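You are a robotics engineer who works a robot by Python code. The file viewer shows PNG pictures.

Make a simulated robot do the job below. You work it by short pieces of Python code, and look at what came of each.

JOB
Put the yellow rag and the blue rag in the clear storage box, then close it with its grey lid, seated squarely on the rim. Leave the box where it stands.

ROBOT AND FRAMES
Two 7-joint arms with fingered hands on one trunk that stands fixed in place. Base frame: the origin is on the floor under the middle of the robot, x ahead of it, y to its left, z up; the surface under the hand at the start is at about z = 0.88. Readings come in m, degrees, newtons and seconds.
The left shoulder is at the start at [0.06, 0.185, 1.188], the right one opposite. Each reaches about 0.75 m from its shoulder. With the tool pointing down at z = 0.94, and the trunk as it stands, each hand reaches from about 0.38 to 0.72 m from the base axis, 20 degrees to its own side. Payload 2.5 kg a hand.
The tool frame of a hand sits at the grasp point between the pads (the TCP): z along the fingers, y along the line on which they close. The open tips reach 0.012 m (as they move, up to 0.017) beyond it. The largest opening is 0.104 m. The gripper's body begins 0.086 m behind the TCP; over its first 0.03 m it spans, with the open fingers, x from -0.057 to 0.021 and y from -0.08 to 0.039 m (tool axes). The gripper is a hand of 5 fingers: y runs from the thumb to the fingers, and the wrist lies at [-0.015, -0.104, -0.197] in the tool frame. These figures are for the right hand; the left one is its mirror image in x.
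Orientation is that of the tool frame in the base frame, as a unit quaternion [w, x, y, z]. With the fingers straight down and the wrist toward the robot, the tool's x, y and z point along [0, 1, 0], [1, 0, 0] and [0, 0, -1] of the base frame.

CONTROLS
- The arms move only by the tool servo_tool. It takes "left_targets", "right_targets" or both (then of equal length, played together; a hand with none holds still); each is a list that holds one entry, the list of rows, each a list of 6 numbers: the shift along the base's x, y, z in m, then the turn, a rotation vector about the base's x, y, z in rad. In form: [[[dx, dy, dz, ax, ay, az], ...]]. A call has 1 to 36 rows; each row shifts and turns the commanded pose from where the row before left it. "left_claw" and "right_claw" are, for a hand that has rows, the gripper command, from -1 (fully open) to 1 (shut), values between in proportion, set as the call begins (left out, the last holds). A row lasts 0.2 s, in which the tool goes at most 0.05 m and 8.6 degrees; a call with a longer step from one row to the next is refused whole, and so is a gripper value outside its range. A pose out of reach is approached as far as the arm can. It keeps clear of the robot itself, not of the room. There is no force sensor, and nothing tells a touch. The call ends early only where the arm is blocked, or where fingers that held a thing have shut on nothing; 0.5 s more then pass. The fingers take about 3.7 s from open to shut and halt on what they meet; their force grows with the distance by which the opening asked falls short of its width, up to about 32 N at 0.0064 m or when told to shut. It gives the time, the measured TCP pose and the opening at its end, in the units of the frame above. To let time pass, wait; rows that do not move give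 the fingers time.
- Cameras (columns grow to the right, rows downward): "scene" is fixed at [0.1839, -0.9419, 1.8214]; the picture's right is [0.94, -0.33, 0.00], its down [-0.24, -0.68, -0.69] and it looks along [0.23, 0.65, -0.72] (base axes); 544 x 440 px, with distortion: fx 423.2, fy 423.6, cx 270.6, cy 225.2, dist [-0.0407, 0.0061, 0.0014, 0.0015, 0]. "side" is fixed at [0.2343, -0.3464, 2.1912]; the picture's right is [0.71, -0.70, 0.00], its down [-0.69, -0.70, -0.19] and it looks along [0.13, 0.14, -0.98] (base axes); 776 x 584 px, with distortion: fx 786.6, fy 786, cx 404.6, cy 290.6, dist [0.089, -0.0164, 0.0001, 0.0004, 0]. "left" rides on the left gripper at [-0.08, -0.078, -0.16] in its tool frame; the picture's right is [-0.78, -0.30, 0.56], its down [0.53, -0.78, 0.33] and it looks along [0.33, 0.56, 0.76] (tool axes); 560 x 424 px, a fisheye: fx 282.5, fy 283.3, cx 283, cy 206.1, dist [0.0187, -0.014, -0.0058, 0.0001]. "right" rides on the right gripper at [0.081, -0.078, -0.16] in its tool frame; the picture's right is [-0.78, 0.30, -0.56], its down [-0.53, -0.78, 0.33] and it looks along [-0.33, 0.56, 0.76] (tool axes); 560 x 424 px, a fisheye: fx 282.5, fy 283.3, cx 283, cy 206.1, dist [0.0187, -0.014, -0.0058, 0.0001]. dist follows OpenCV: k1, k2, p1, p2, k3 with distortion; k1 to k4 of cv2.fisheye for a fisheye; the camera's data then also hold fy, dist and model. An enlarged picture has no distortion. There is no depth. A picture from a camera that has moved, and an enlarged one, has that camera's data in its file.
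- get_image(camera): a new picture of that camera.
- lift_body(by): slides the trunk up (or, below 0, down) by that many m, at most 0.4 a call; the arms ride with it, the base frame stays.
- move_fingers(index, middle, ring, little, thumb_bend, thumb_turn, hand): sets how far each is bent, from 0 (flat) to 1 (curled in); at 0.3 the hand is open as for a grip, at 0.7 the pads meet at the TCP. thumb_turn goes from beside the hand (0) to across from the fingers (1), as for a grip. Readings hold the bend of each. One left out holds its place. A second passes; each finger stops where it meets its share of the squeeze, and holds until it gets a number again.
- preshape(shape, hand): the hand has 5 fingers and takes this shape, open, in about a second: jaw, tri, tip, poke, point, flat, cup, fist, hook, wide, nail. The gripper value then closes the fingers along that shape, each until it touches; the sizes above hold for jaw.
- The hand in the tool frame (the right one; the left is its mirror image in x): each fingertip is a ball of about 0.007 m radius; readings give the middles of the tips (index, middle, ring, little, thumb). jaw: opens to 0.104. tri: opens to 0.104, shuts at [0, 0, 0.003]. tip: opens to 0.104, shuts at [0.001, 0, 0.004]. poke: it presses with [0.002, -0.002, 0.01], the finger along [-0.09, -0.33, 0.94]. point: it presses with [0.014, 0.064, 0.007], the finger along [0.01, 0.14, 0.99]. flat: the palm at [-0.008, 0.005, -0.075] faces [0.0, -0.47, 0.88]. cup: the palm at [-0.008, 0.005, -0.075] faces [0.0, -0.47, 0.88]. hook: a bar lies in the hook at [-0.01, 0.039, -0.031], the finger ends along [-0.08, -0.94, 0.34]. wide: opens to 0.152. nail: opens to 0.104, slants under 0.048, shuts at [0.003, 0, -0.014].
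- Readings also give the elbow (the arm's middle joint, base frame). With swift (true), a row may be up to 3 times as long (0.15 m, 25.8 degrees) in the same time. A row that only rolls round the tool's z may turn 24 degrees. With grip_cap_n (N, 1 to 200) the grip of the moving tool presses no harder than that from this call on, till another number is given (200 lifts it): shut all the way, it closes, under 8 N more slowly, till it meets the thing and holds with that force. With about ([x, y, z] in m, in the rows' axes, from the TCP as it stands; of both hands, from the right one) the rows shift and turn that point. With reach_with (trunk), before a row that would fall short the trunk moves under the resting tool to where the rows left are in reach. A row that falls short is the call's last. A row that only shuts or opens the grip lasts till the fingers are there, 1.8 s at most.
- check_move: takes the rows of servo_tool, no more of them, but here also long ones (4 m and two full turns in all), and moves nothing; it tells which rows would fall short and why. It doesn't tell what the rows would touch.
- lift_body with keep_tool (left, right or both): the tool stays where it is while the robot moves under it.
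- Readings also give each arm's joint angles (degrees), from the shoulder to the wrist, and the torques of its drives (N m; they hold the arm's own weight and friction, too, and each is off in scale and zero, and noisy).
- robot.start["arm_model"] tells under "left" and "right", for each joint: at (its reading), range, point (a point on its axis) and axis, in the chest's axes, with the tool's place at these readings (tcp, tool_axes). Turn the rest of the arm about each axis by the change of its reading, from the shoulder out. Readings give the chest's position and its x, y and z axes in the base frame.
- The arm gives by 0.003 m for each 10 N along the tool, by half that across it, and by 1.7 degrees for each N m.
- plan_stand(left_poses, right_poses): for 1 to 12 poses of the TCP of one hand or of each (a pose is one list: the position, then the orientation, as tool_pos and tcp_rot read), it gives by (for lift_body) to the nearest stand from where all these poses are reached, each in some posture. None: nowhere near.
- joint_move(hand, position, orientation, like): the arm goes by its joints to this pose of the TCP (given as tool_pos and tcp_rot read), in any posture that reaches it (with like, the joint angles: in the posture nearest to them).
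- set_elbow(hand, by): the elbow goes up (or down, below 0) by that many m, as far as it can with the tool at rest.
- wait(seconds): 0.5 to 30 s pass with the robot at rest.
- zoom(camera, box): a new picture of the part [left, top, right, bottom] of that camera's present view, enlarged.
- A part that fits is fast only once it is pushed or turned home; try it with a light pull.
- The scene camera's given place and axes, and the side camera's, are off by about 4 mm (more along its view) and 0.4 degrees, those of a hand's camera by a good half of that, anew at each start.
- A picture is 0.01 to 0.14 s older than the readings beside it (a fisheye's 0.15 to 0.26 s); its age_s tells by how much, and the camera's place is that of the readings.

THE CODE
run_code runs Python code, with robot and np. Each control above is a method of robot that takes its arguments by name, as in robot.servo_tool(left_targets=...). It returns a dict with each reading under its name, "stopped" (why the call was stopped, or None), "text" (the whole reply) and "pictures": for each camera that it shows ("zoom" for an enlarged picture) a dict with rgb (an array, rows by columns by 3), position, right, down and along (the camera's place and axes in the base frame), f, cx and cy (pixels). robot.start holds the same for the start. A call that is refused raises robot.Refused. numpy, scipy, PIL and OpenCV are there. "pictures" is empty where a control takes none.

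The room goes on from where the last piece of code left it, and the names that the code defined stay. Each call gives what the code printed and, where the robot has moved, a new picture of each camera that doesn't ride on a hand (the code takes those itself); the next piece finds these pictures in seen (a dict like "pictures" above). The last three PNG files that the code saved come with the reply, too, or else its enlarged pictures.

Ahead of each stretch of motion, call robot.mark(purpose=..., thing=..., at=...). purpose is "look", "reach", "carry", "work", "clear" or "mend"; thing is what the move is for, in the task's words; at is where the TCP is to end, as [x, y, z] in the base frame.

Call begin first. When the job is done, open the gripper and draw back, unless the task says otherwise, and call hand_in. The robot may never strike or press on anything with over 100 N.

Request:
begin()

```text
The code runs in /workdir/runs/start0.
clock: 0.0
left_tool_pos: [0.4774, 0.0198, 1.3392]
left_tcp_rot: [-0.001, 0.706, 0.708, 0.0]
left_finger_gap: 0.1037
left_shape: jaw
left_bend: [0.3, 0.3, 0.3, 0.3, 0.3, 0.97]
left_fingertips: [[-0.0062, 0.0587, 0.0028], [0.0116, 0.0591, 0.0038], [0.0282, 0.06, -0.0005], [0.043, 0.0573, -0.0187], [0.0, -0.059, 0.0018]]
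left_joint angles: [126.3, 4.7, -61.6, 52.4, 71.1, -111.5, 44.0]
left_joint torques: [10.46, 1.95, 2.73, -0.55, -0.55, 0.49, -0.18]
left_elbow: [0.2736, 0.1879, 1.3567]
right_tool_pos: [0.3344, -0.38, 1.4049]
right_tcp_rot: [-0.001, 0.708, 0.706, 0.001]
right_finger_gap: 0.104
right_shape: jaw
right_bend: [0.3, 0.3, 0.3, 0.3, 0.3, 0.97]
right_fingertips: [[0.0058, 0.0581, 0.0028], [-0.0109, 0.0596, 0.0034], [-0.0277, 0.0593, 0.0005], [-0.0427, 0.0571, -0.0194], [0.0006, -0.0587, 0.0021]]
right_joint angles: [-0.1, 139.3, 34.9, 49.3, 127.2, -104.1, -5.6]
right_joint torques: [3.25, 5.78, 1.7, -1.28, 0.06, 1.13, 0.06]
right_elbow: [0.0779, -0.3529, 1.3985]
trunk travel left (down, up): [-0.743, 0.107]
chest position: [0.0038, -0.0013, 1.1877]
chest axes: [[1.0, 0.0, -0.003], [0.0, 1.0, 0.0017], [0.003, -0.0017, 1.0]]
at 0 s; pictures: scene, side
```

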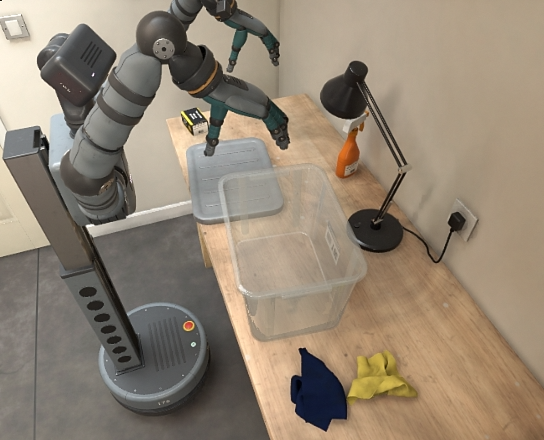

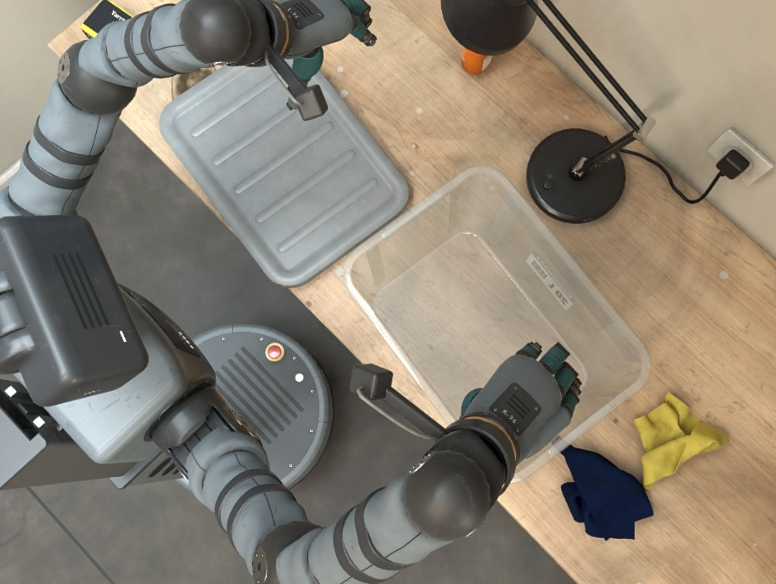

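```python
import cv2, json
from PIL import Image
print(robot.start.keys())
print(robot.start['arm_model'])
for k,v in robot.start['pictures'].items():
    print(k,{a:b for a,b in v.items() if a!='rgb'})
r=robot.zoom(camera='side',box=[140,40,440,300])
print({a:b for a,b in r['pictures']['zoom'].items() if a!='rgb'}, r['pictures']['zoom']['rgb'].shape)
Z1=r['pictures']['zoom']
Z2=robot.zoom(camera='scene',box=[165,100,325,240])['pictures']['zoom']
Z3=robot.zoom(camera='scene',box=[200,150,390,350])['pictures']['zoom']
```

```text
dict_keys(['stopped', 'text', 'clock', 'left_tool_pos', 'left_tcp_rot', 'left_finger_gap', 'left_shape', 'left_bend', 'left_fingertips', 'left_joint angles', 'left_joint torques', 'left_elbow', 'right_tool_pos', 'right_tcp_rot', 'right_finger_gap', 'right_shape', 'right_bend', 'right_fingertips', 'right_joint angles', 'right_joint torques', 'right_elbow', 'trunk travel left (down, up)', 'chest position', 'chest axes', 'pictures', 'arm_model'])
{'left': {'at': [126.26, 4.65, -61.59, 52.36, 71.13, -111.52, 44.02], 'range': [[-66.0, 170.0], [-23.0, 147.0], [-147.0, 147.0], [2.0, 144.0], [-164.0, 164.0], [-115.0, 115.0], [-172.0, 172.0]], 'point': [[0.0564, 0.1268, -0.0001], [0.0564, 0.187, -0.0002], [0.1214, 0.1936, 0.0478], [0.2684, 0.1916, 0.1681], [0.3093, 0.1511, 0.2293], [0.3633, 0.0395, 0.3506], [0.3966, 0.0394, 0.3068]], 'axis': [[0.0, -1.0, 0.0017], [-0.5938, 0.0013, 0.8046], [-0.8019, -0.0821, -0.5918], [0.5534, -0.4753, -0.684], [-0.3114, 0.6436, -0.6992], [-0.5521, -0.7214, -0.4181], [-0.6053, 0.0019, 0.796]], 'slides': [False, False, False, False, False, False, False], 'tcp': [0.4686, 0.024, 0.1538], 'tool_axes': [[-0.0015, 1.0, -0.0035], [1.0, 0.0015, 0.0044], [0.0044, -0.0035, -1.0]]}, 'right': {'at': [-0.09, 139.33, 34.94, 49.29, 127.22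, -104.05, -5.6], 'range': [[-66.0, 170.0], [-23.0, 147.0], [-147.0, 147.0], [2.0, 144.0], [-164.0, 164.0], [-115.0, 115.0], [-172.0, 172.0]], 'point': [[0.0564, -0.1228, 0.0003], [0.0564, -0.183, 0.0004], [0.0563, -0.2357, 0.062], [0.0725, -0.3499, 0.213], [0.1124, -0.3732, 0.2832], [0.22, -0.3896, 0.4182], [0.2533, -0.3897, 0.3745]], 'axis': [[0.0, -1.0, 0.0017], [-1.0, 0.0, -0.0014], [-0.0011, -0.6505, 0.7595], [-0.5735, 0.6226, 0.5324], [0.6202, -0.0945, 0.7787], [-0.0793, -0.9952, -0.0577], [0.6065, -0.0022, -0.7951]], 'slides': [False, False, False, False, False, False, False], 'tcp': [0.3256, -0.3751, 0.2215], 'tool_axes': [[0.0016, 1.0, -0.0015], [1.0, -0.0016, 0.0059], [0.0059, -0.0015, -1.0]]}}
scene {'position': array([ 0.1839, -0.9419,  1.8214]), 'right': array([ 0.9438, -0.3304,  0.    ]), 'down': array([-0.2392, -0.6834, -0.6897]), 'along': array([ 0.2279,  0.651 , -0.7241]), 'f': 423.2, 'cx': 270.6, 'cy': 225.2, 'fy': 423.6, 'dist': array([-0.0407,  0.0061,  0.0014,  0.0015,  0.    ]), 'model': 'radial', 'age_s': 0.059}
right {'position': array([ 0.2567, -0.3009,  1.5667]), 'right': array([ 0.296 , -0.7774,  0.555 ]), 'down': array([-0.7782, -0.5331, -0.3319]), 'along': array([ 0.5539, -0.3336, -0.7627]), 'f': 282.5, 'cx': 283.0, 'cy': 206.1, 'fy': 283.3, 'dist': array([ 0.0187, -0.014 , -0.0058,  0.0001]), 'model': 'fisheye', 'age_s': 0.183}
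left {'position': array([ 0.3993, -0.0615,  1.4989]), 'right': array([-0.2957, -0.7768, -0.556 ]), 'down': array([-0.7787,  0.5332, -0.3308]), 'along': array([ 0.5534,  0.3351, -0.7625]), 'f': 282.5, 'cx': 283.0, 'cy': 206.1, 'fy': 283.3, 'dist': array([ 0.0187, -0.014 , -0.0058,  0.0001]), 'model': 'fisheye', 'age_s': 0.183}
side {'position': array([ 0.2343, -0.3464,  2.1912]), 'right': array([ 0.71  , -0.7042,  0.    ]), 'down': array([-0.6911, -0.6969, -0.1916]), 'along': array([ 0.1349,  0.136 , -0.9815]), 'f': 786.6, 'cx': 404.6, 'cy': 290.6, 'fy': 786.0, 'dist': array([ 0.089 , -0.0164,  0.0001,  0.0004,  0.    ]), 'model': 'radial', 'age_s': 0.089}
{'position': array([ 0.2343, -0.3464,  2.1912]), 'right': array([ 0.71  , -0.7042,  0.    ]), 'down': array([-0.6911, -0.6969, -0.1916]), 'along': array([ 0.1349,  0.136 , -0.9815]), 'f': 1779.3, 'cx': 644.4, 'cy': 562.2, 'age_s': 0.089} (584, 776, 3)
at 0 s; pictures: 002_zoom.png, 003_zoom.png, 004_zoom.png
```

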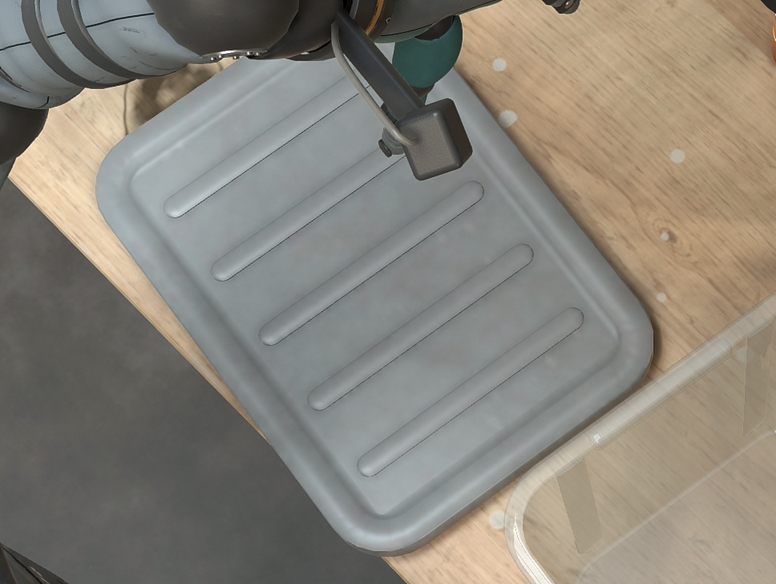

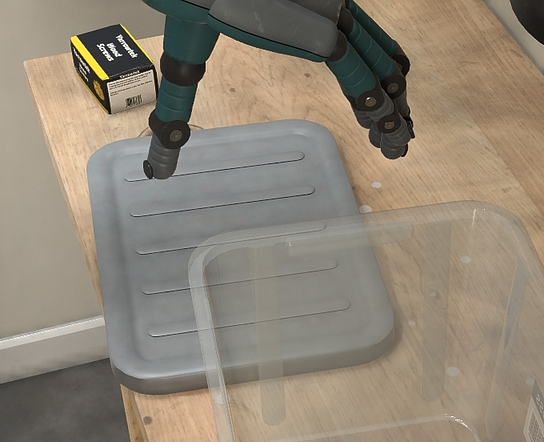

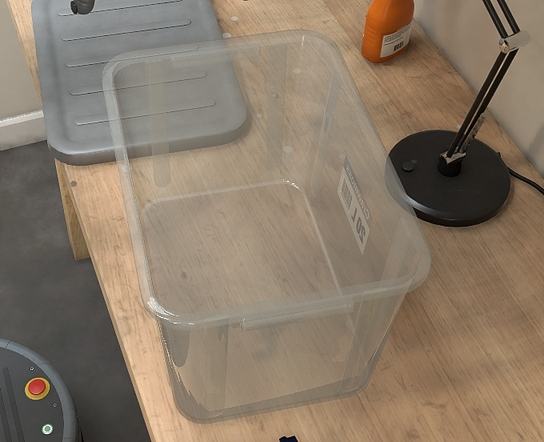

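```python
from scipy.spatial.transform import Rotation as Rot
def ray(p,u,v):
    f=p['f']; fy=p.get('fy',f)
    K=np.array([[f,0,p['cx']],[0,fy,p['cy']],[0,0,1.]])
    pt=np.array([[[u,v]]],float)
    if p.get('model')=='fisheye':
        n=cv2.fisheye.undistortPoints(pt,K,np.array(p['dist'],float))[0,0]
    elif 'dist' in p:
        n=cv2.undistortPoints(pt,K,np.array(p['dist'],float))[0,0]
    else:
        n=np.array([(u-p['cx'])/f,(v-p['cy'])/fy])
    d=n[0]*np.array(p['right'])+n[1]*np.array(p['down'])+np.array(p['along'])
    return np.array(p['position'],float),d/np.linalg.norm(d)
def onz(p,u,v,z):
    o,d=ray(p,u,v); return o+d*(z-o[2])/d[2]
def proj(p,P):
    P=np.atleast_2d(np.array(P,float))-np.array(p['position'])
    c=np.stack([P@p['right'],P@p['down'],P@p['along']],1)
    f=p['f']; fy=p.get('fy',f)
    K=np.array([[f,0,p['cx']],[0,fy,p['cy']],[0,0,1.]])
    if p.get('model')=='fisheye':
        return cv2.fisheye.projectPoints(c[:,None,:],np.zeros(3),np.zeros(3),K,np.array(p['dist'],float))[0][:,0]
    return cv2.projectPoints(c,np.zeros(3),np.zeros(3),K,np.array(p.get('dist',np.zeros(5)),float))[0][:,0]
def tri(*obs):
    A=np.zeros((3,3));b=np.zeros(3);rs=[]
    for p,u,v in obs:
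        o,d=ray(p,u,v);M=np.eye(3)-np.outer(d,d);A+=M;b+=M@o;rs.append((o,M))
    X=np.linalg.solve(A,b)
    return X,[float(np.linalg.norm(M@(X-o))) for o,M in rs]
def save(p,name,s=1):
    im=p['rgb'] if isinstance(p,dict) else p
    im=Image.fromarray(np.asarray(im).astype(np.uint8))
    if s!=1: im=im.resize((int(im.width*s),int(im.height*s)),Image.LANCZOS)
    im.save(name)
np.set_printoptions(precision=4,suppress=True)
S0=robot.start['pictures']
L0=robot.get_image(camera='left')['pictures']['left']
R0=robot.get_image(camera='right')['pictures']['right']
save(L0,'l0.png',2);save(R0,'r0.png',2);save(S0['scene'],'s0.png',2)
```

```text
at 0 s; pictures: l0.png, r0.png, s0.png
```

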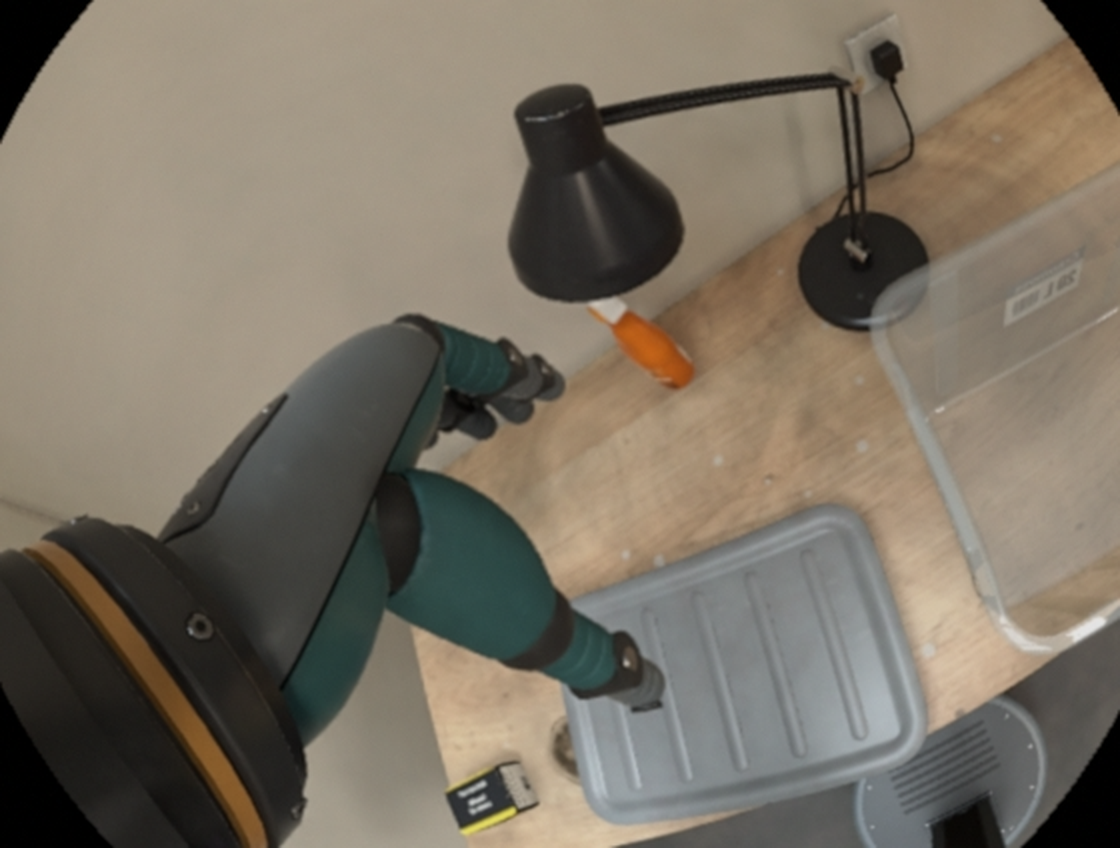

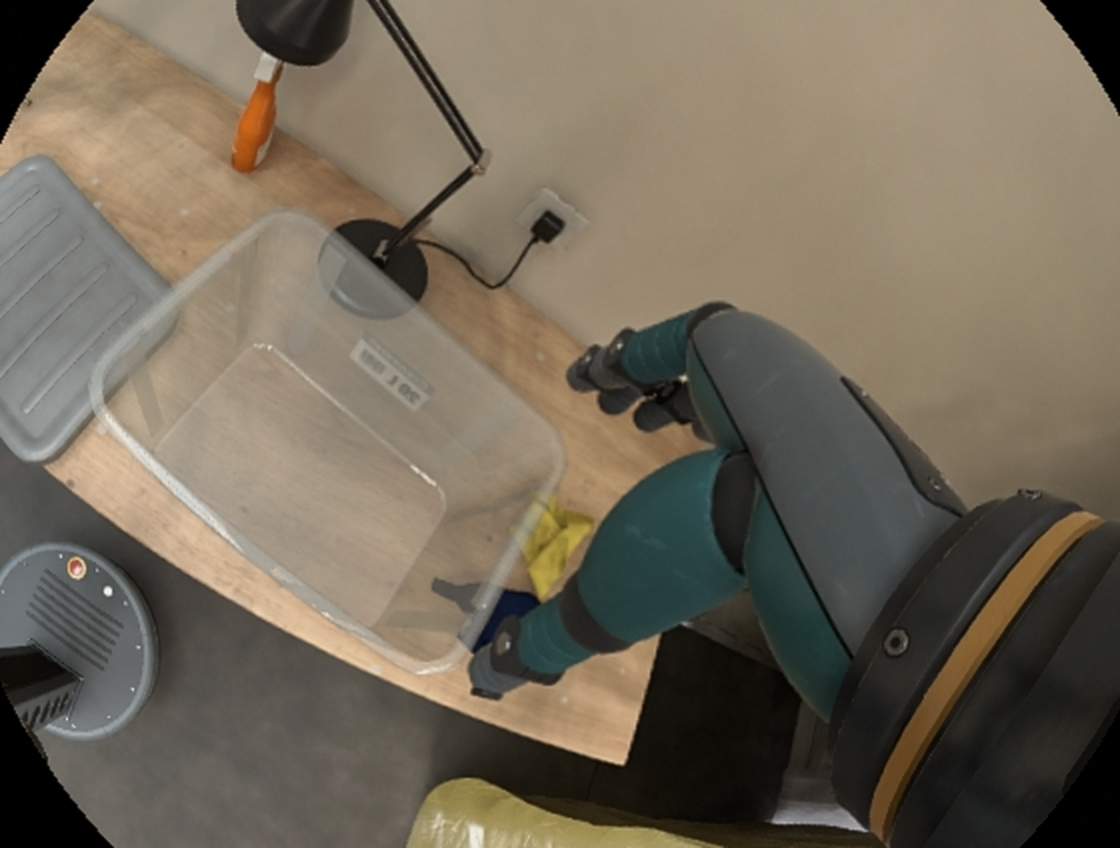

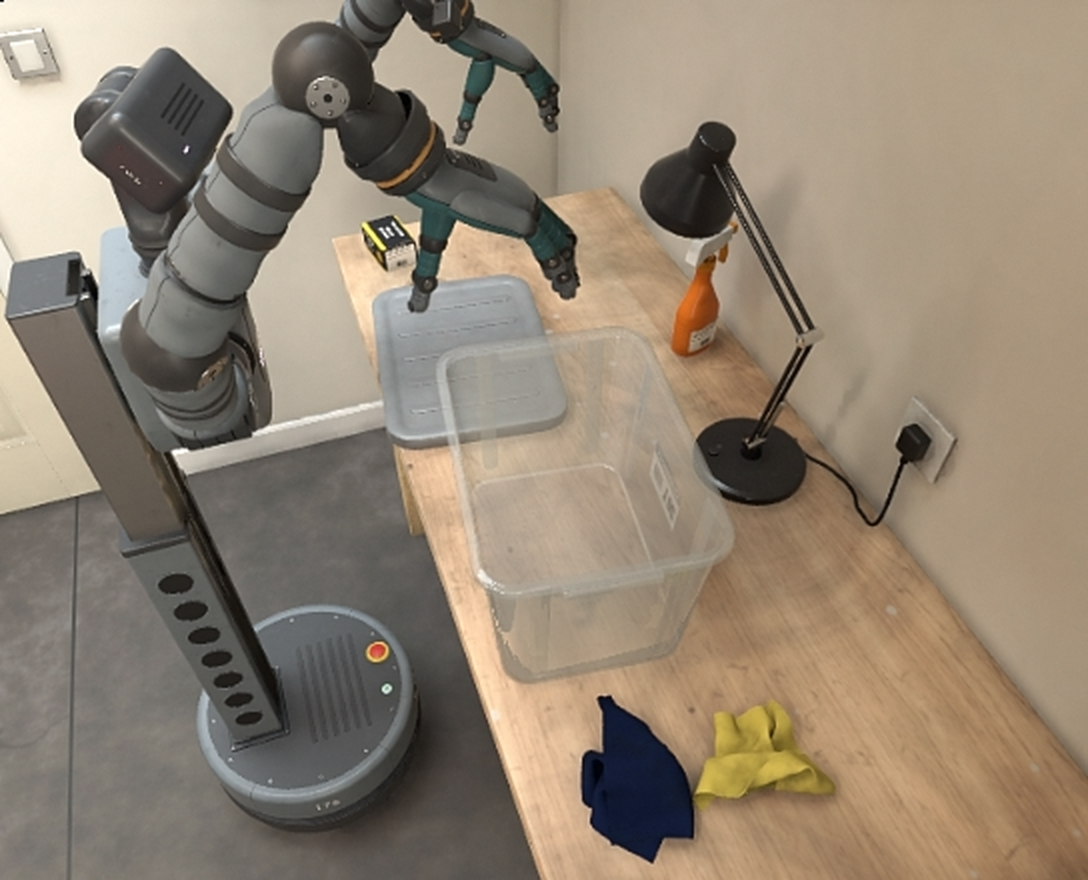

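```python
Z4=robot.zoom(camera='side',box=[140,50,270,150])['pictures']['zoom']
Z5=robot.zoom(camera='scene',box=[175,115,275,195])['pictures']['zoom']
Z6=robot.zoom(camera='scene',box=[185,165,295,250])['pictures']['zoom']
save(Z4,'a.png');save(Z5,'b.png',1.6);save(Z6,'c.png',1.6)
```

```text
at 0 s; pictures: a.png, b.png, c.png
```

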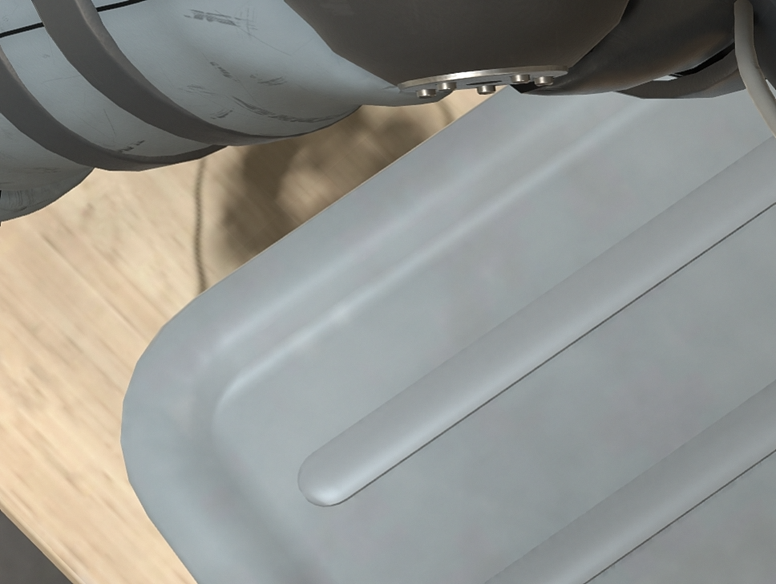

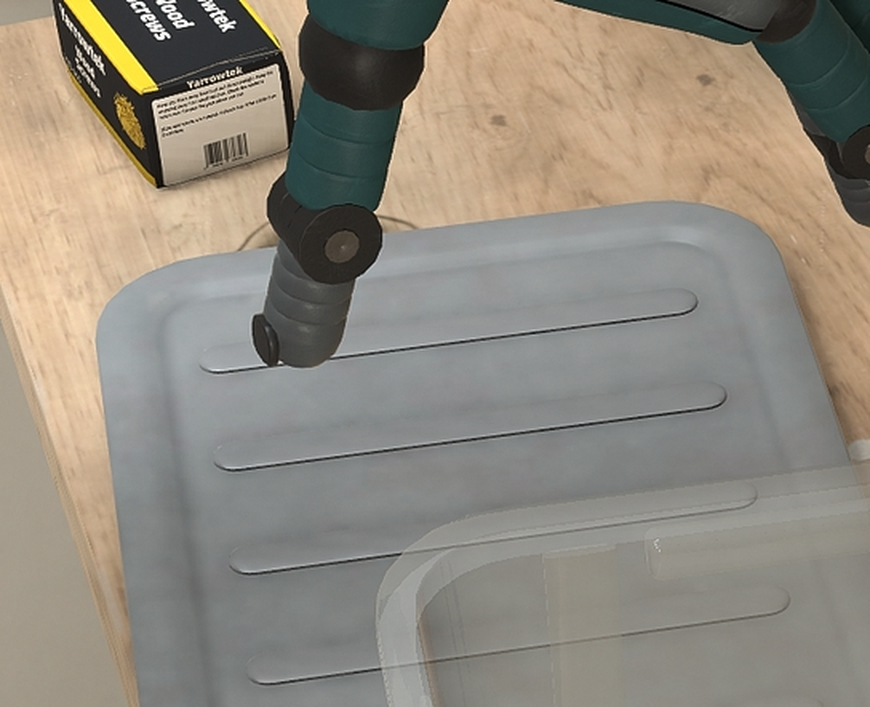

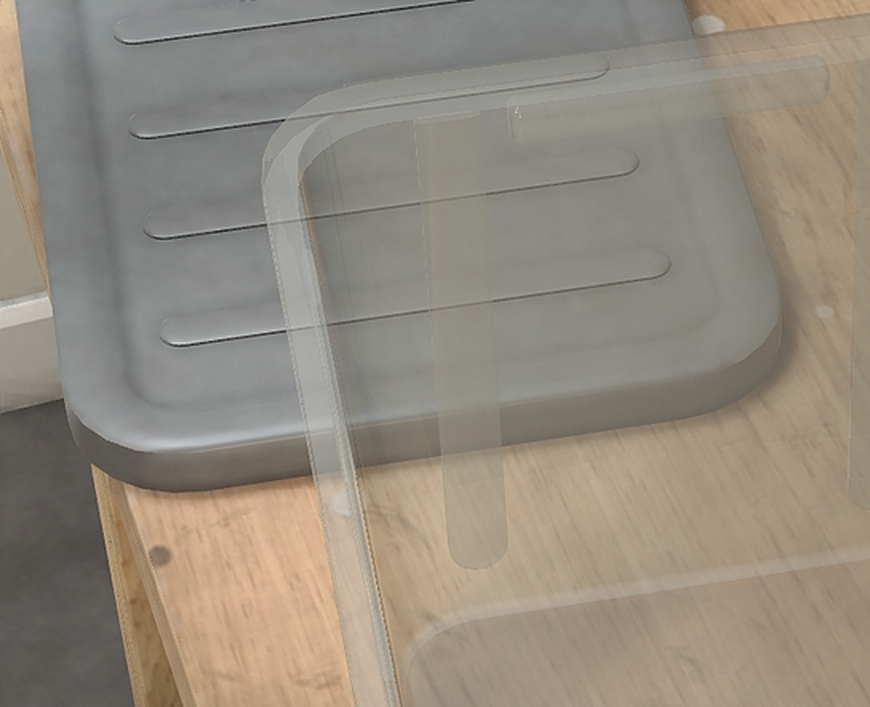

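```python
sc,sd=S0['scene'],S0['side']
a=[(165,210), (213,273), (260,338), (309,401), (358,468),(483,189), (533,252), (583,316)]
b=[(124,178), (130,214), (136,251), (142,291), (149,333),(326,226), (338,264), (350,304)]
for p,q in zip(a,b): print('rib',tri((Z1,*p),(Z2,*q)))
# dots
for p,q in [((499,65),(376,185)),((678,156),(465,259)),((661,297),(419,325)),((507,118),(365,209))]:
    print('dot',tri((Z1,*p),(Z2,*q)))
print('dot',tri((sd,723,274),(sc,891/2,609/2)))
print('lampbase',tri((sd,546,186),(sc,713/2,451/2)))
print('lamp top',tri((L0,553/2,100/2),(sc,716/2,132/2)))
print('lamp shade',tri((L0,597/2,245/2),(sc,686/2,200/2)))
for n,(u,v) in dict(c1=(345,262),c2=(485,168),c3=(650,362),c4=(505,482)).items():
    print(n,[onz(sd,u,v,z) for z in (1.08,1.1,1.12)])
print(tri((sd,345,268),(sc,441/2,356/2),(R0,88/2,390/2)))
print(tri((sd,485,166),(sc,640/2,330/2),(R0,288/2,208/2)))
print(tri((sd,651,364),(sc,730/2,552/2),(R0,567/2,462/2)))
for u,v in [(130,130),(290,288),(570,575)]: print('edge',onz(sd,u,v,0.88))
Z7=robot.zoom(camera='side',box=[545,380,745,550])['pictures']['zoom']
Z8=robot.zoom(camera='scene',box=[280,330,425,440])['pictures']['zoom']
Z9=robot.zoom(camera='side',box=[320,150,680,500])['pictures']['zoom']
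save(Z7,'a.png',1.3);save(Z8,'b.png',1.8);save(Z9,'c.png',1.4)
```

```text
rib (array([0.3415, 0.2848, 0.9071]), [0.002240322030112676, 0.0022403220301126497])
rib (array([0.3339, 0.2224, 0.9046]), [0.0020796914243822553, 0.0020796914243822336])
rib (array([0.3253, 0.159 , 0.9045]), [0.001230759330087358, 0.0012307593300872946])
rib (array([0.3178, 0.0976, 0.9017]), [0.001711242626422146, 0.001711242626422196])
rib (array([0.3093, 0.0337, 0.9018]), [0.0009128192392994583, 0.0009128192392994809])
rib (array([0.5266, 0.1243, 0.9109]), [0.0006864631509379036, 0.0006864631509378129])
rib (array([0.5186, 0.0609, 0.9109]), [0.0005682334885905362, 0.0005682334885903755])
rib (array([ 0.5098, -0.0023,  0.9115]), [0.0005404716804834696, 0.0005404716804830159])
dot (array([0.6112, 0.1973, 0.8921]), [0.00105583776403486, 0.0010558377640350342])
dot (array([0.6571, 0.0441, 0.8924]), [0.0010772572501231506, 0.0010772572501232915])
dot (array([ 0.5729, -0.0266,  0.8832]), [0.0029186130251401847, 0.002918613025140277])
dot (array([0.5849, 0.1609, 0.8917]), [0.0010211499057016524, 0.0010211499057014488])
dot (array([ 0.812 , -0.5207,  0.8878]), [0.0007462948977538979, 0.0007462948977537101])
lampbase (array([ 0.7086, -0.2099,  0.9124]), [0.001431248925547112, 0.0014312489255470565])
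lamp top (array([ 0.7275, -0.0518,  1.3292]), [0.0028128953496868747, 0.0028128953496868968])
lamp shade (array([ 0.7231, -0.0074,  1.2113]), [0.0020730090704654497, 0.0020730090704653378])
c1 [array([ 0.3555, -0.1016,  1.08  ]), array([ 0.3533, -0.106 ,  1.1   ]), array([ 0.3511, -0.1104,  1.12  ])]
c2 [array([ 0.6017, -0.1448,  1.08  ]), array([ 0.5951, -0.1485,  1.1   ]), array([ 0.5885, -0.1521,  1.12  ])]
c3 [array([ 0.5593, -0.507 ,  1.08  ]), array([ 0.5535, -0.5041,  1.1   ]), array([ 0.5476, -0.5012,  1.12  ])]
c4 [array([ 0.2967, -0.4781,  1.08  ]), array([ 0.2956, -0.4757,  1.1   ]), array([ 0.2945, -0.4734,  1.12  ])]
(array([ 0.3411, -0.1178,  1.1254]), [0.003498254630992918, 0.0037392979964644022, 0.00047907141835594924])
(array([ 0.594 , -0.1498,  1.1219]), [0.003786999179806208, 0.005240868770432125, 0.001888688498075604])
(array([ 0.5399, -0.5109,  1.1189]), [0.009658556985421295, 0.0007998458074978034, 0.010152873999734734])
edge [0.2755 0.3755 0.88  ]
edge [ 0.2796 -0.0246  0.88  ]
edge [ 0.2787 -0.669   0.88  ]
at 0 s; pictures: a.png, b.png, c.png
```

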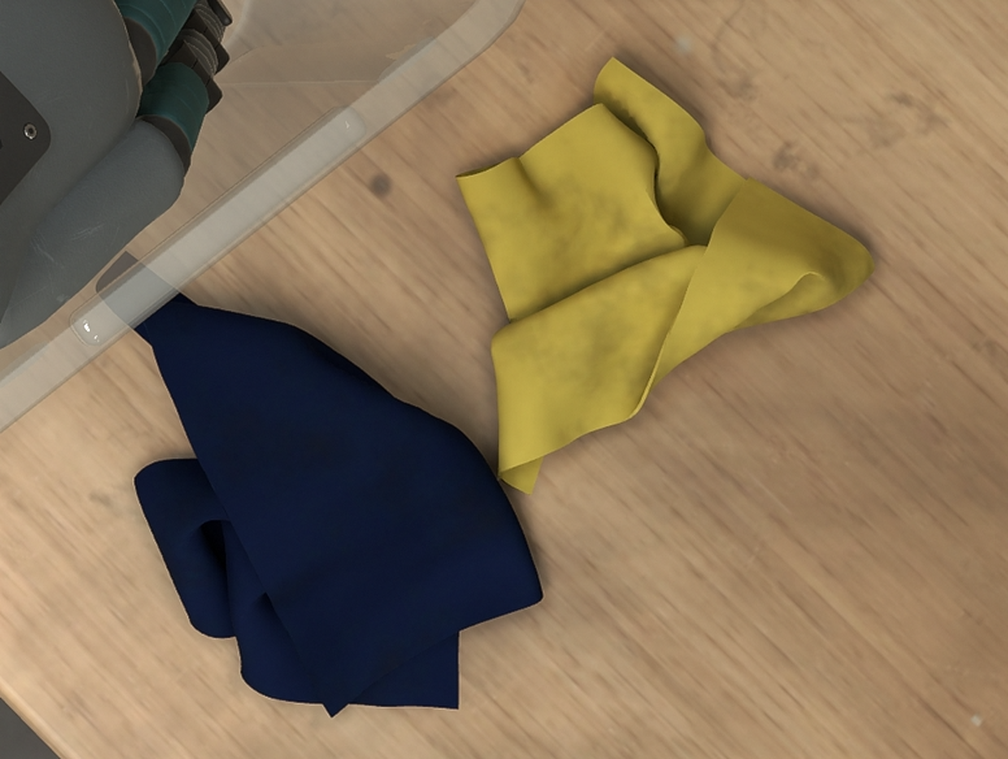

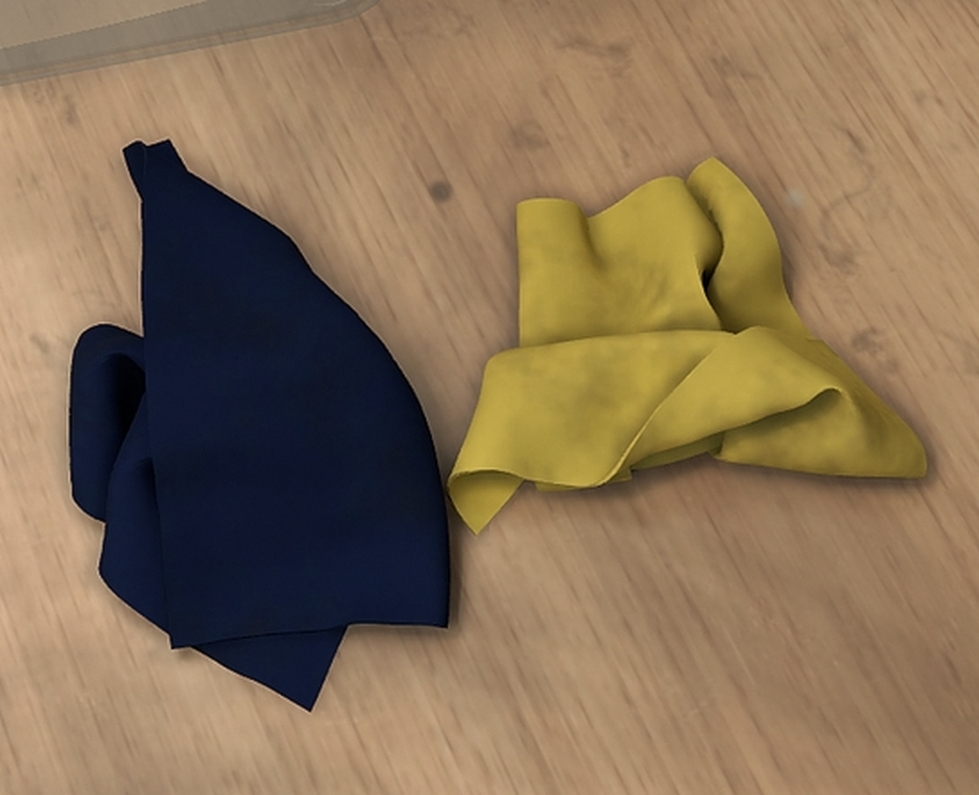

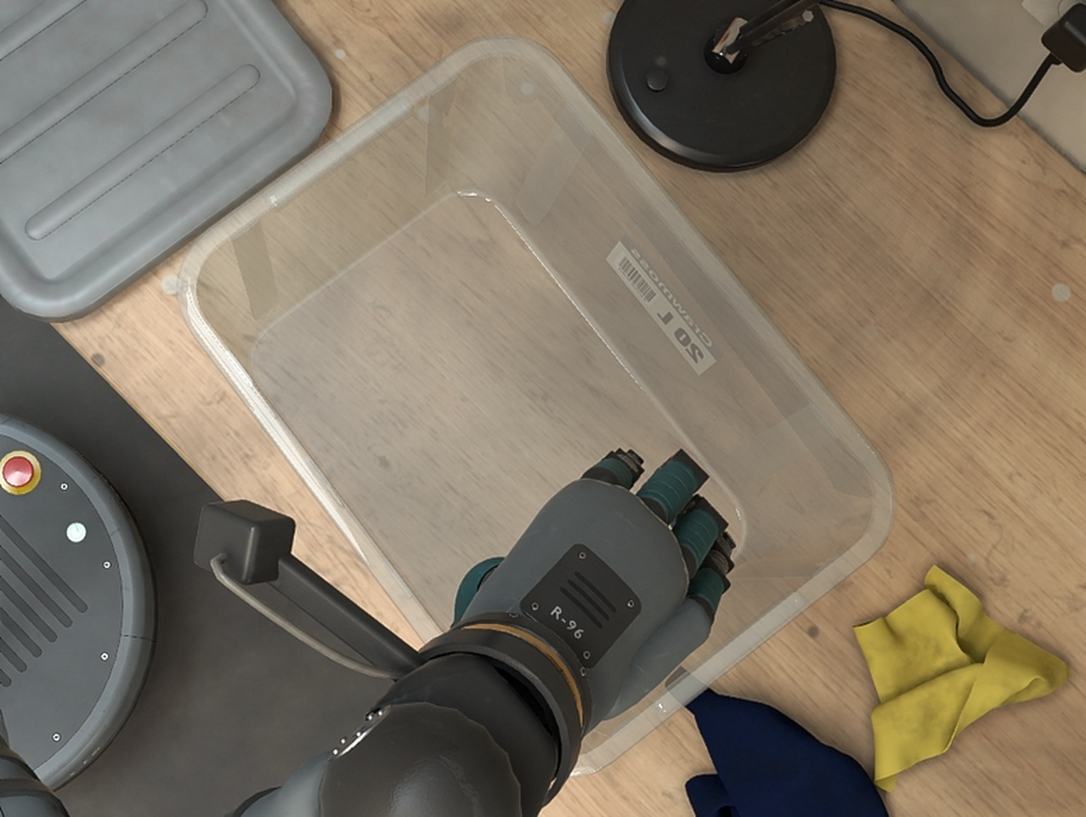

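```python
pairs={'knot':((380,184),(440,190)),'dot':((684,44),(795,196)),'y far corner':((613,57),(713,157)),'y near-left corner':((457,177),(518,203)),
'y near-right tip':((531,493),(476,534)),'y fold':((499,475),(448,484)),'y ridge':((812,273),(836,389)),'y cross':((706,246),(735,335)),'y hump':((600,104),(678,178)),'y right':((873,265),(926,470)),'y edge':((636,412),(612,478)),
'b c1':((458,708),(311,712)),'b c2':((332,717),(171,648)),'b c3':((542,598),(447,627)),'b fold':((265,595),(150,457)),'b loop':((210,520),(120,354)),'b tip':((127,253),(168,140))}
for k,(p,q) in pairs.items():
    print(k,tri((Z7,p[0]/1.3,p[1]/1.3),(Z8,q[0]/1.8,q[1]/1.8)))
for p in [(0,430),(250,235),(500,35)]: print('rim right',onz(Z7,p[0]/1.3,p[1]/1.3,1.12))
for p in [(200,243),(460,50),(565,65),(880,460),(185,310),(420,650)]: print('rim',onz(Z9,p[0]/1.4,p[1]/1.4,1.12))
```

```text
knot (array([ 0.5058, -0.5596,  0.8858]), [0.00038313346568207566, 0.000383133465682094])
dot (array([ 0.6222, -0.6036,  0.8876]), [0.0006227214483145163, 0.0006227214483144247])
y far corner (array([ 0.5966, -0.5861,  0.9006]), [0.0006439858427729663, 0.0006439858427728359])
y near-left corner (array([ 0.5262, -0.5763,  0.8941]), [0.0007928621126075557, 0.0007928621126076258])
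y near-right tip (array([ 0.4635, -0.6713,  0.8858]), [0.0004915209575131594, 0.0004915209575131602])
y fold (array([ 0.4587, -0.6567,  0.8958]), [0.0009158694751953103, 0.0009158694751952493])
y ridge (array([ 0.5818, -0.6803,  0.9268]), [7.462425902395328e-05, 7.462425902372574e-05])
y cross (array([ 0.565 , -0.6504,  0.9162]), [0.00011080406807228853, 0.00011080406807227826])
y hump (array([ 0.5779, -0.5922,  0.9089]), [0.00017716863861571205, 0.00017716863861593458])
y right (array([ 0.6097, -0.7033,  0.8923]), [0.00078505272565197, 0.0007850527256518995])
y edge (array([ 0.5079, -0.6747,  0.9027]), [0.0005880330486587205, 0.0005880330486586644])
b c1 (array([ 0.3903, -0.7029,  0.8845]), [0.0006851952420795254, 0.0006851952420796741])
b c2 (array([ 0.3557, -0.6722,  0.8893]), [0.00048574288255932716, 0.0004857428825592332])
b c3 (array([ 0.4386, -0.6963,  0.8939]), [0.0012304715370699399, 0.0012304715370699947])
b fold (array([ 0.3674, -0.6224,  0.9124]), [0.0007127765364588192, 0.0007127765364587359])
b loop (array([ 0.3707, -0.5903,  0.9186]), [0.0003287657430282159, 0.0003287657430281352])
b tip (array([ 0.4219, -0.5112,  0.8884]), [0.0001684185320628028, 0.00016841853206289798])
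rim right [ 0.3243 -0.4906  1.12  ]
rim right [ 0.4182 -0.5041  1.12  ]
rim right [ 0.5152 -0.5168  1.12  ]
rim [ 0.3662 -0.1094  1.12  ]
rim [ 0.5628 -0.134   1.12  ]
rim [ 0.6014 -0.1857  1.12  ]
rim [ 0.5574 -0.4824  1.12  ]
rim [ 0.3315 -0.1325  1.12  ]
rim [ 0.2892 -0.3701  1.12  ]
at 0 s; pictures: none, as the robot has not moved
```

```python
from scipy.optimize import least_squares
AM=robot.start['arm_model']
def q2R(q): return Rot.from_quat([q[1],q[2],q[3],q[0]])
def R2q(R):
    q=R.as_quat(); return [float(q[3]),float(q[0]),float(q[1]),float(q[2])]
def fk(h,q,chest=None,ca=None):
    m=AM[h]; chest=np.array(robot.start['chest position']) if chest is None else np.array(chest)
    C=np.array(robot.start['chest axes'] if ca is None else ca).T
    R=np.eye(3);t=np.zeros(3);pts=[]
    for i in range(7):
        p=np.array(m['point'][i]);a=np.array(m['axis'][i]);a=a/np.linalg.norm(a)
        pts.append(R@p+t)
        Ri=Rot.from_rotvec(a*np.radians(q[i]-m['at'][i])).as_matrix()
        t=R@(p-Ri@p)+t;R=R@Ri
    tcp=R@np.array(m['tcp'])+t
    return C@tcp+chest, C@R@np.array(m['tool_axes']).T, np.array(pts)@C.T+chest
for h in ('left','right'):
    p,R,pts=fk(h,robot.start[h+'_joint angles']);print(p,R,pts,np.linalg.norm(pts[3]-pts[1]),np.linalg.norm(pts[5]-pts[3]))
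    q=np.array(robot.start[h+'_joint angles']);
    for e in (2,10,20,30,45):
        q[3]=e;_,_,pts=fk(h,q);print(e,np.linalg.norm(pts[5]-pts[1]))
RD=Rot.from_matrix(np.array([[0,1,0],[1,0,0],[0,0,-1.]]).T)
def ori(yaw=0,pitch=0,roll=0):
    # pitch>0: fingers swing forward (wrist lower, back); roll about the forward axis
    return Rot.from_euler('z',yaw,degrees=True)*Rot.from_euler('x',roll,degrees=True)*Rot.from_euler('y',-pitch,degrees=True)*RD
def row(p0,R0_,p1,R1): return list(map(float,np.r_[np.array(p1)-np.array(p0),(R1*R0_.inv()).as_rotvec()]))
st=robot.start
p0=np.array(st['right_tool_pos']);Rr=q2R(st['right_tcp_rot'])
r=robot.check_move(right_targets=[[row(p0,Rr,[0.5,-0.65,1.15],ori(-30,25)),[0,0,-0.25,0,0,0]]])
print(r)
```

```text
[0.4729 0.0228 1.3405] [[-0.0018  1.      0.003 ]
 [ 1.      0.0018 -0.0016]
 [-0.0016  0.003  -1.    ]] [[0.0602 0.1255 1.1876]
 [0.0602 0.1857 1.1876]
 [0.1253 0.1923 1.2355]
 [0.2726 0.1902 1.3555]
 [0.3136 0.1497 1.4165]
 [0.3679 0.0379 1.5375]
 [0.4011 0.0379 1.4937]] 0.2707227014016889 0.25582681693411014
2 0.5256406969764963
10 0.5265174365498297
20 0.5240096864043197
30 0.5175171289679537
45 0.5004233609895711
[ 0.3299 -0.3771  1.4072] [[ 0.0023  1.      0.0013]
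 [ 1.     -0.0023  0.0005]
 [ 0.0005  0.0013 -1.    ]] [[ 0.0602 -0.1241  1.1876]
 [ 0.0602 -0.1843  1.1876]
 [ 0.0603 -0.2371  1.2491]
 [ 0.077  -0.3517  1.3998]
 [ 0.1171 -0.3751  1.4698]
 [ 0.2252 -0.3919  1.6044]
 [ 0.2583 -0.3919  1.5605]] 0.2707659989377988 0.255812708011756
2 0.5256696346214033
10 0.5265463163920412
20 0.5240383279673948
30 0.5175453482891949
45 0.5004506065681317
{'stopped': None, 'text': 'right hand would fall short: row 2 (row 2: joint 1 at its end (1 is at the shoulder); short by 0.039 m and 0.0 degrees; another posture of the arm reaches the last pose; with reach_with the robot looks for a place from which the rows are in reach)\nright fingertips at the last pose, as now bent (base frame): [[0.548, -0.67, 0.924], [0.54, -0.685, 0.923], [0.53, -0.699, 0.927], [0.514, -0.707, 0.943], [0.452, -0.622, 0.875]]', 'right hand would fall short': 'row 2 (row 2: joint 1 at its end (1 is at the shoulder); short by 0.039 m and 0.0 degrees; another posture of the arm reaches the last pose; with reach_with the robot looks for a place from which the rows are in reach)', 'right fingertips at the last pose, as now bent (base frame)': [[0.548, -0.67, 0.924], [0.54, -0.685, 0.923], [0.53, -0.699, 0.927], [0.514, -0.707, 0.943], [0.452, -0.622, 0.875]], 'pictures': {}}
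at 0 s; pictures: scene, side
```

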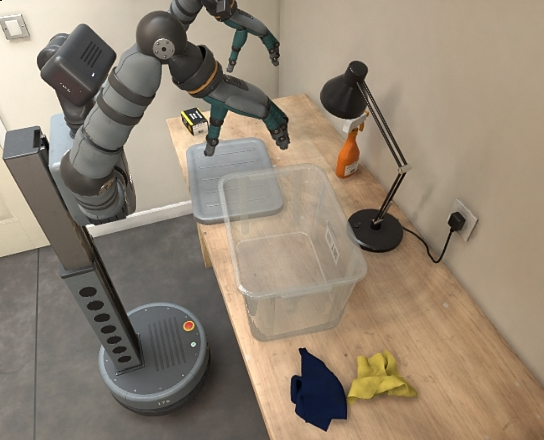

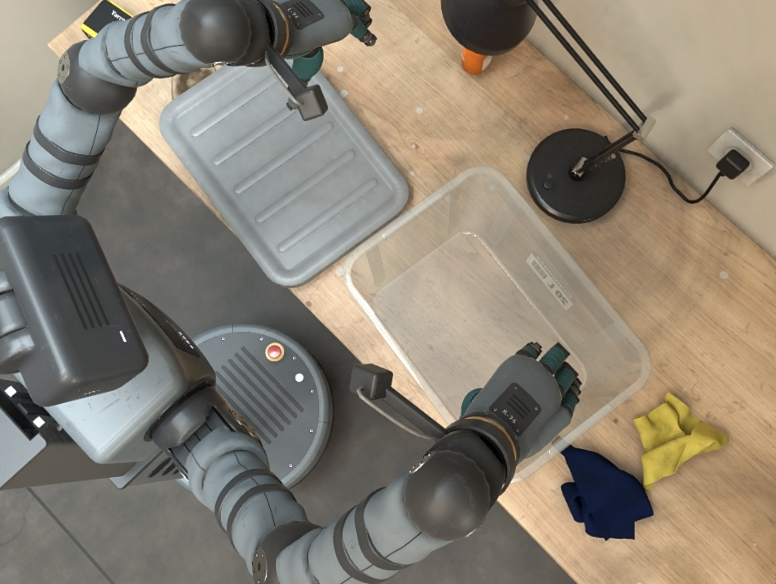

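```python
import time
def tiles(cam,x0,y0,x1,y1,w,h):
    out=[]
    nx=max(1,int(np.ceil((x1-x0)/w*1.1)));ny=max(1,int(np.ceil((y1-y0)/h*1.1)))
    for x in np.linspace(x0,x1-w,nx):
        for y in np.linspace(y0,y1-h,ny):
            try: out.append(robot.zoom(camera=cam,box=[int(x),int(y),int(x+w),int(y+h)])['pictures']['zoom'])
            except robot.Refused as e: print('ref',cam,x,y,e)
    return out
t=time.time()
TL=tiles('left',200,60,560,424,170,130); print(time.time()-t,len(TL))
print({a:b for a,b in TL[0].items() if a!='rgb'}); print({a:b for a,b in TL[-1].items() if a!='rgb'})
TR=tiles('right',0,20,340,390,170,130)
TS=tiles('side',40,0,776,584,290,218)
TC=tiles('scene',160,90,544,440,150,121)
print(time.time()-t)
def ortho(T,z,x0=0.2,x1=0.95,y0=-0.85,y1=0.6,res=0.001):
    xs=np.arange(x1,x0,-res);ys=np.arange(y1,y0,-res)
    X,Y=np.meshgrid(xs,ys,indexing='ij');P=np.stack([X,Y,np.full_like(X,z)],-1)
    out=np.zeros(X.shape+(3,),np.uint8);best=np.zeros(X.shape)
    for p in T:
        D=P-p['position'];a=D@p['along'];u=(D@p['right'])/a*p['f']+p['cx'];v=(D@p['down'])/a*p.get('fy',p['f'])+p['cy']
        H,W=p['rgb'].shape[:2];m=np.minimum(np.minimum(u,W-1-u),np.minimum(v,H-1-v));m[a<=0]=-1
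        im=cv2.remap(np.asarray(p['rgb'],np.uint8),u.astype(np.float32),v.astype(np.float32),cv2.INTER_LINEAR)
        s=m>best;out[s]=im[s];best[s]=m[s]
    return out
O={k:ortho(T,0.885) for k,T in dict(side=TS,scene=TC,left=TL,right=TR).items()}
save(O['side'],'a.png');save(O['scene'],'b.png');save(np.vstack([O['left'],O['right']]),'c.png')
```

```text
23.468159437179565 12
{'position': array([ 0.3993, -0.0615,  1.4989]), 'right': array([-0.2957, -0.7768, -0.556 ]), 'down': array([-0.7787,  0.5332, -0.3308]), 'along': array([ 0.5534,  0.3351, -0.7625]), 'f': 821.5, 'cx': 272.8, 'cy': 543.3, 'age_s': 0.183}
{'position': array([ 0.3993, -0.0615,  1.4989]), 'right': array([-0.2957, -0.7768, -0.556 ]), 'down': array([-0.7787,  0.5332, -0.3308]), 'along': array([ 0.5534,  0.3351, -0.7625]), 'f': 309.7, 'cx': -104.4, 'cy': -104.4, 'age_s': 0.183}
81.32053661346436
at 0 s; pictures: a.png, b.png, c.png
```

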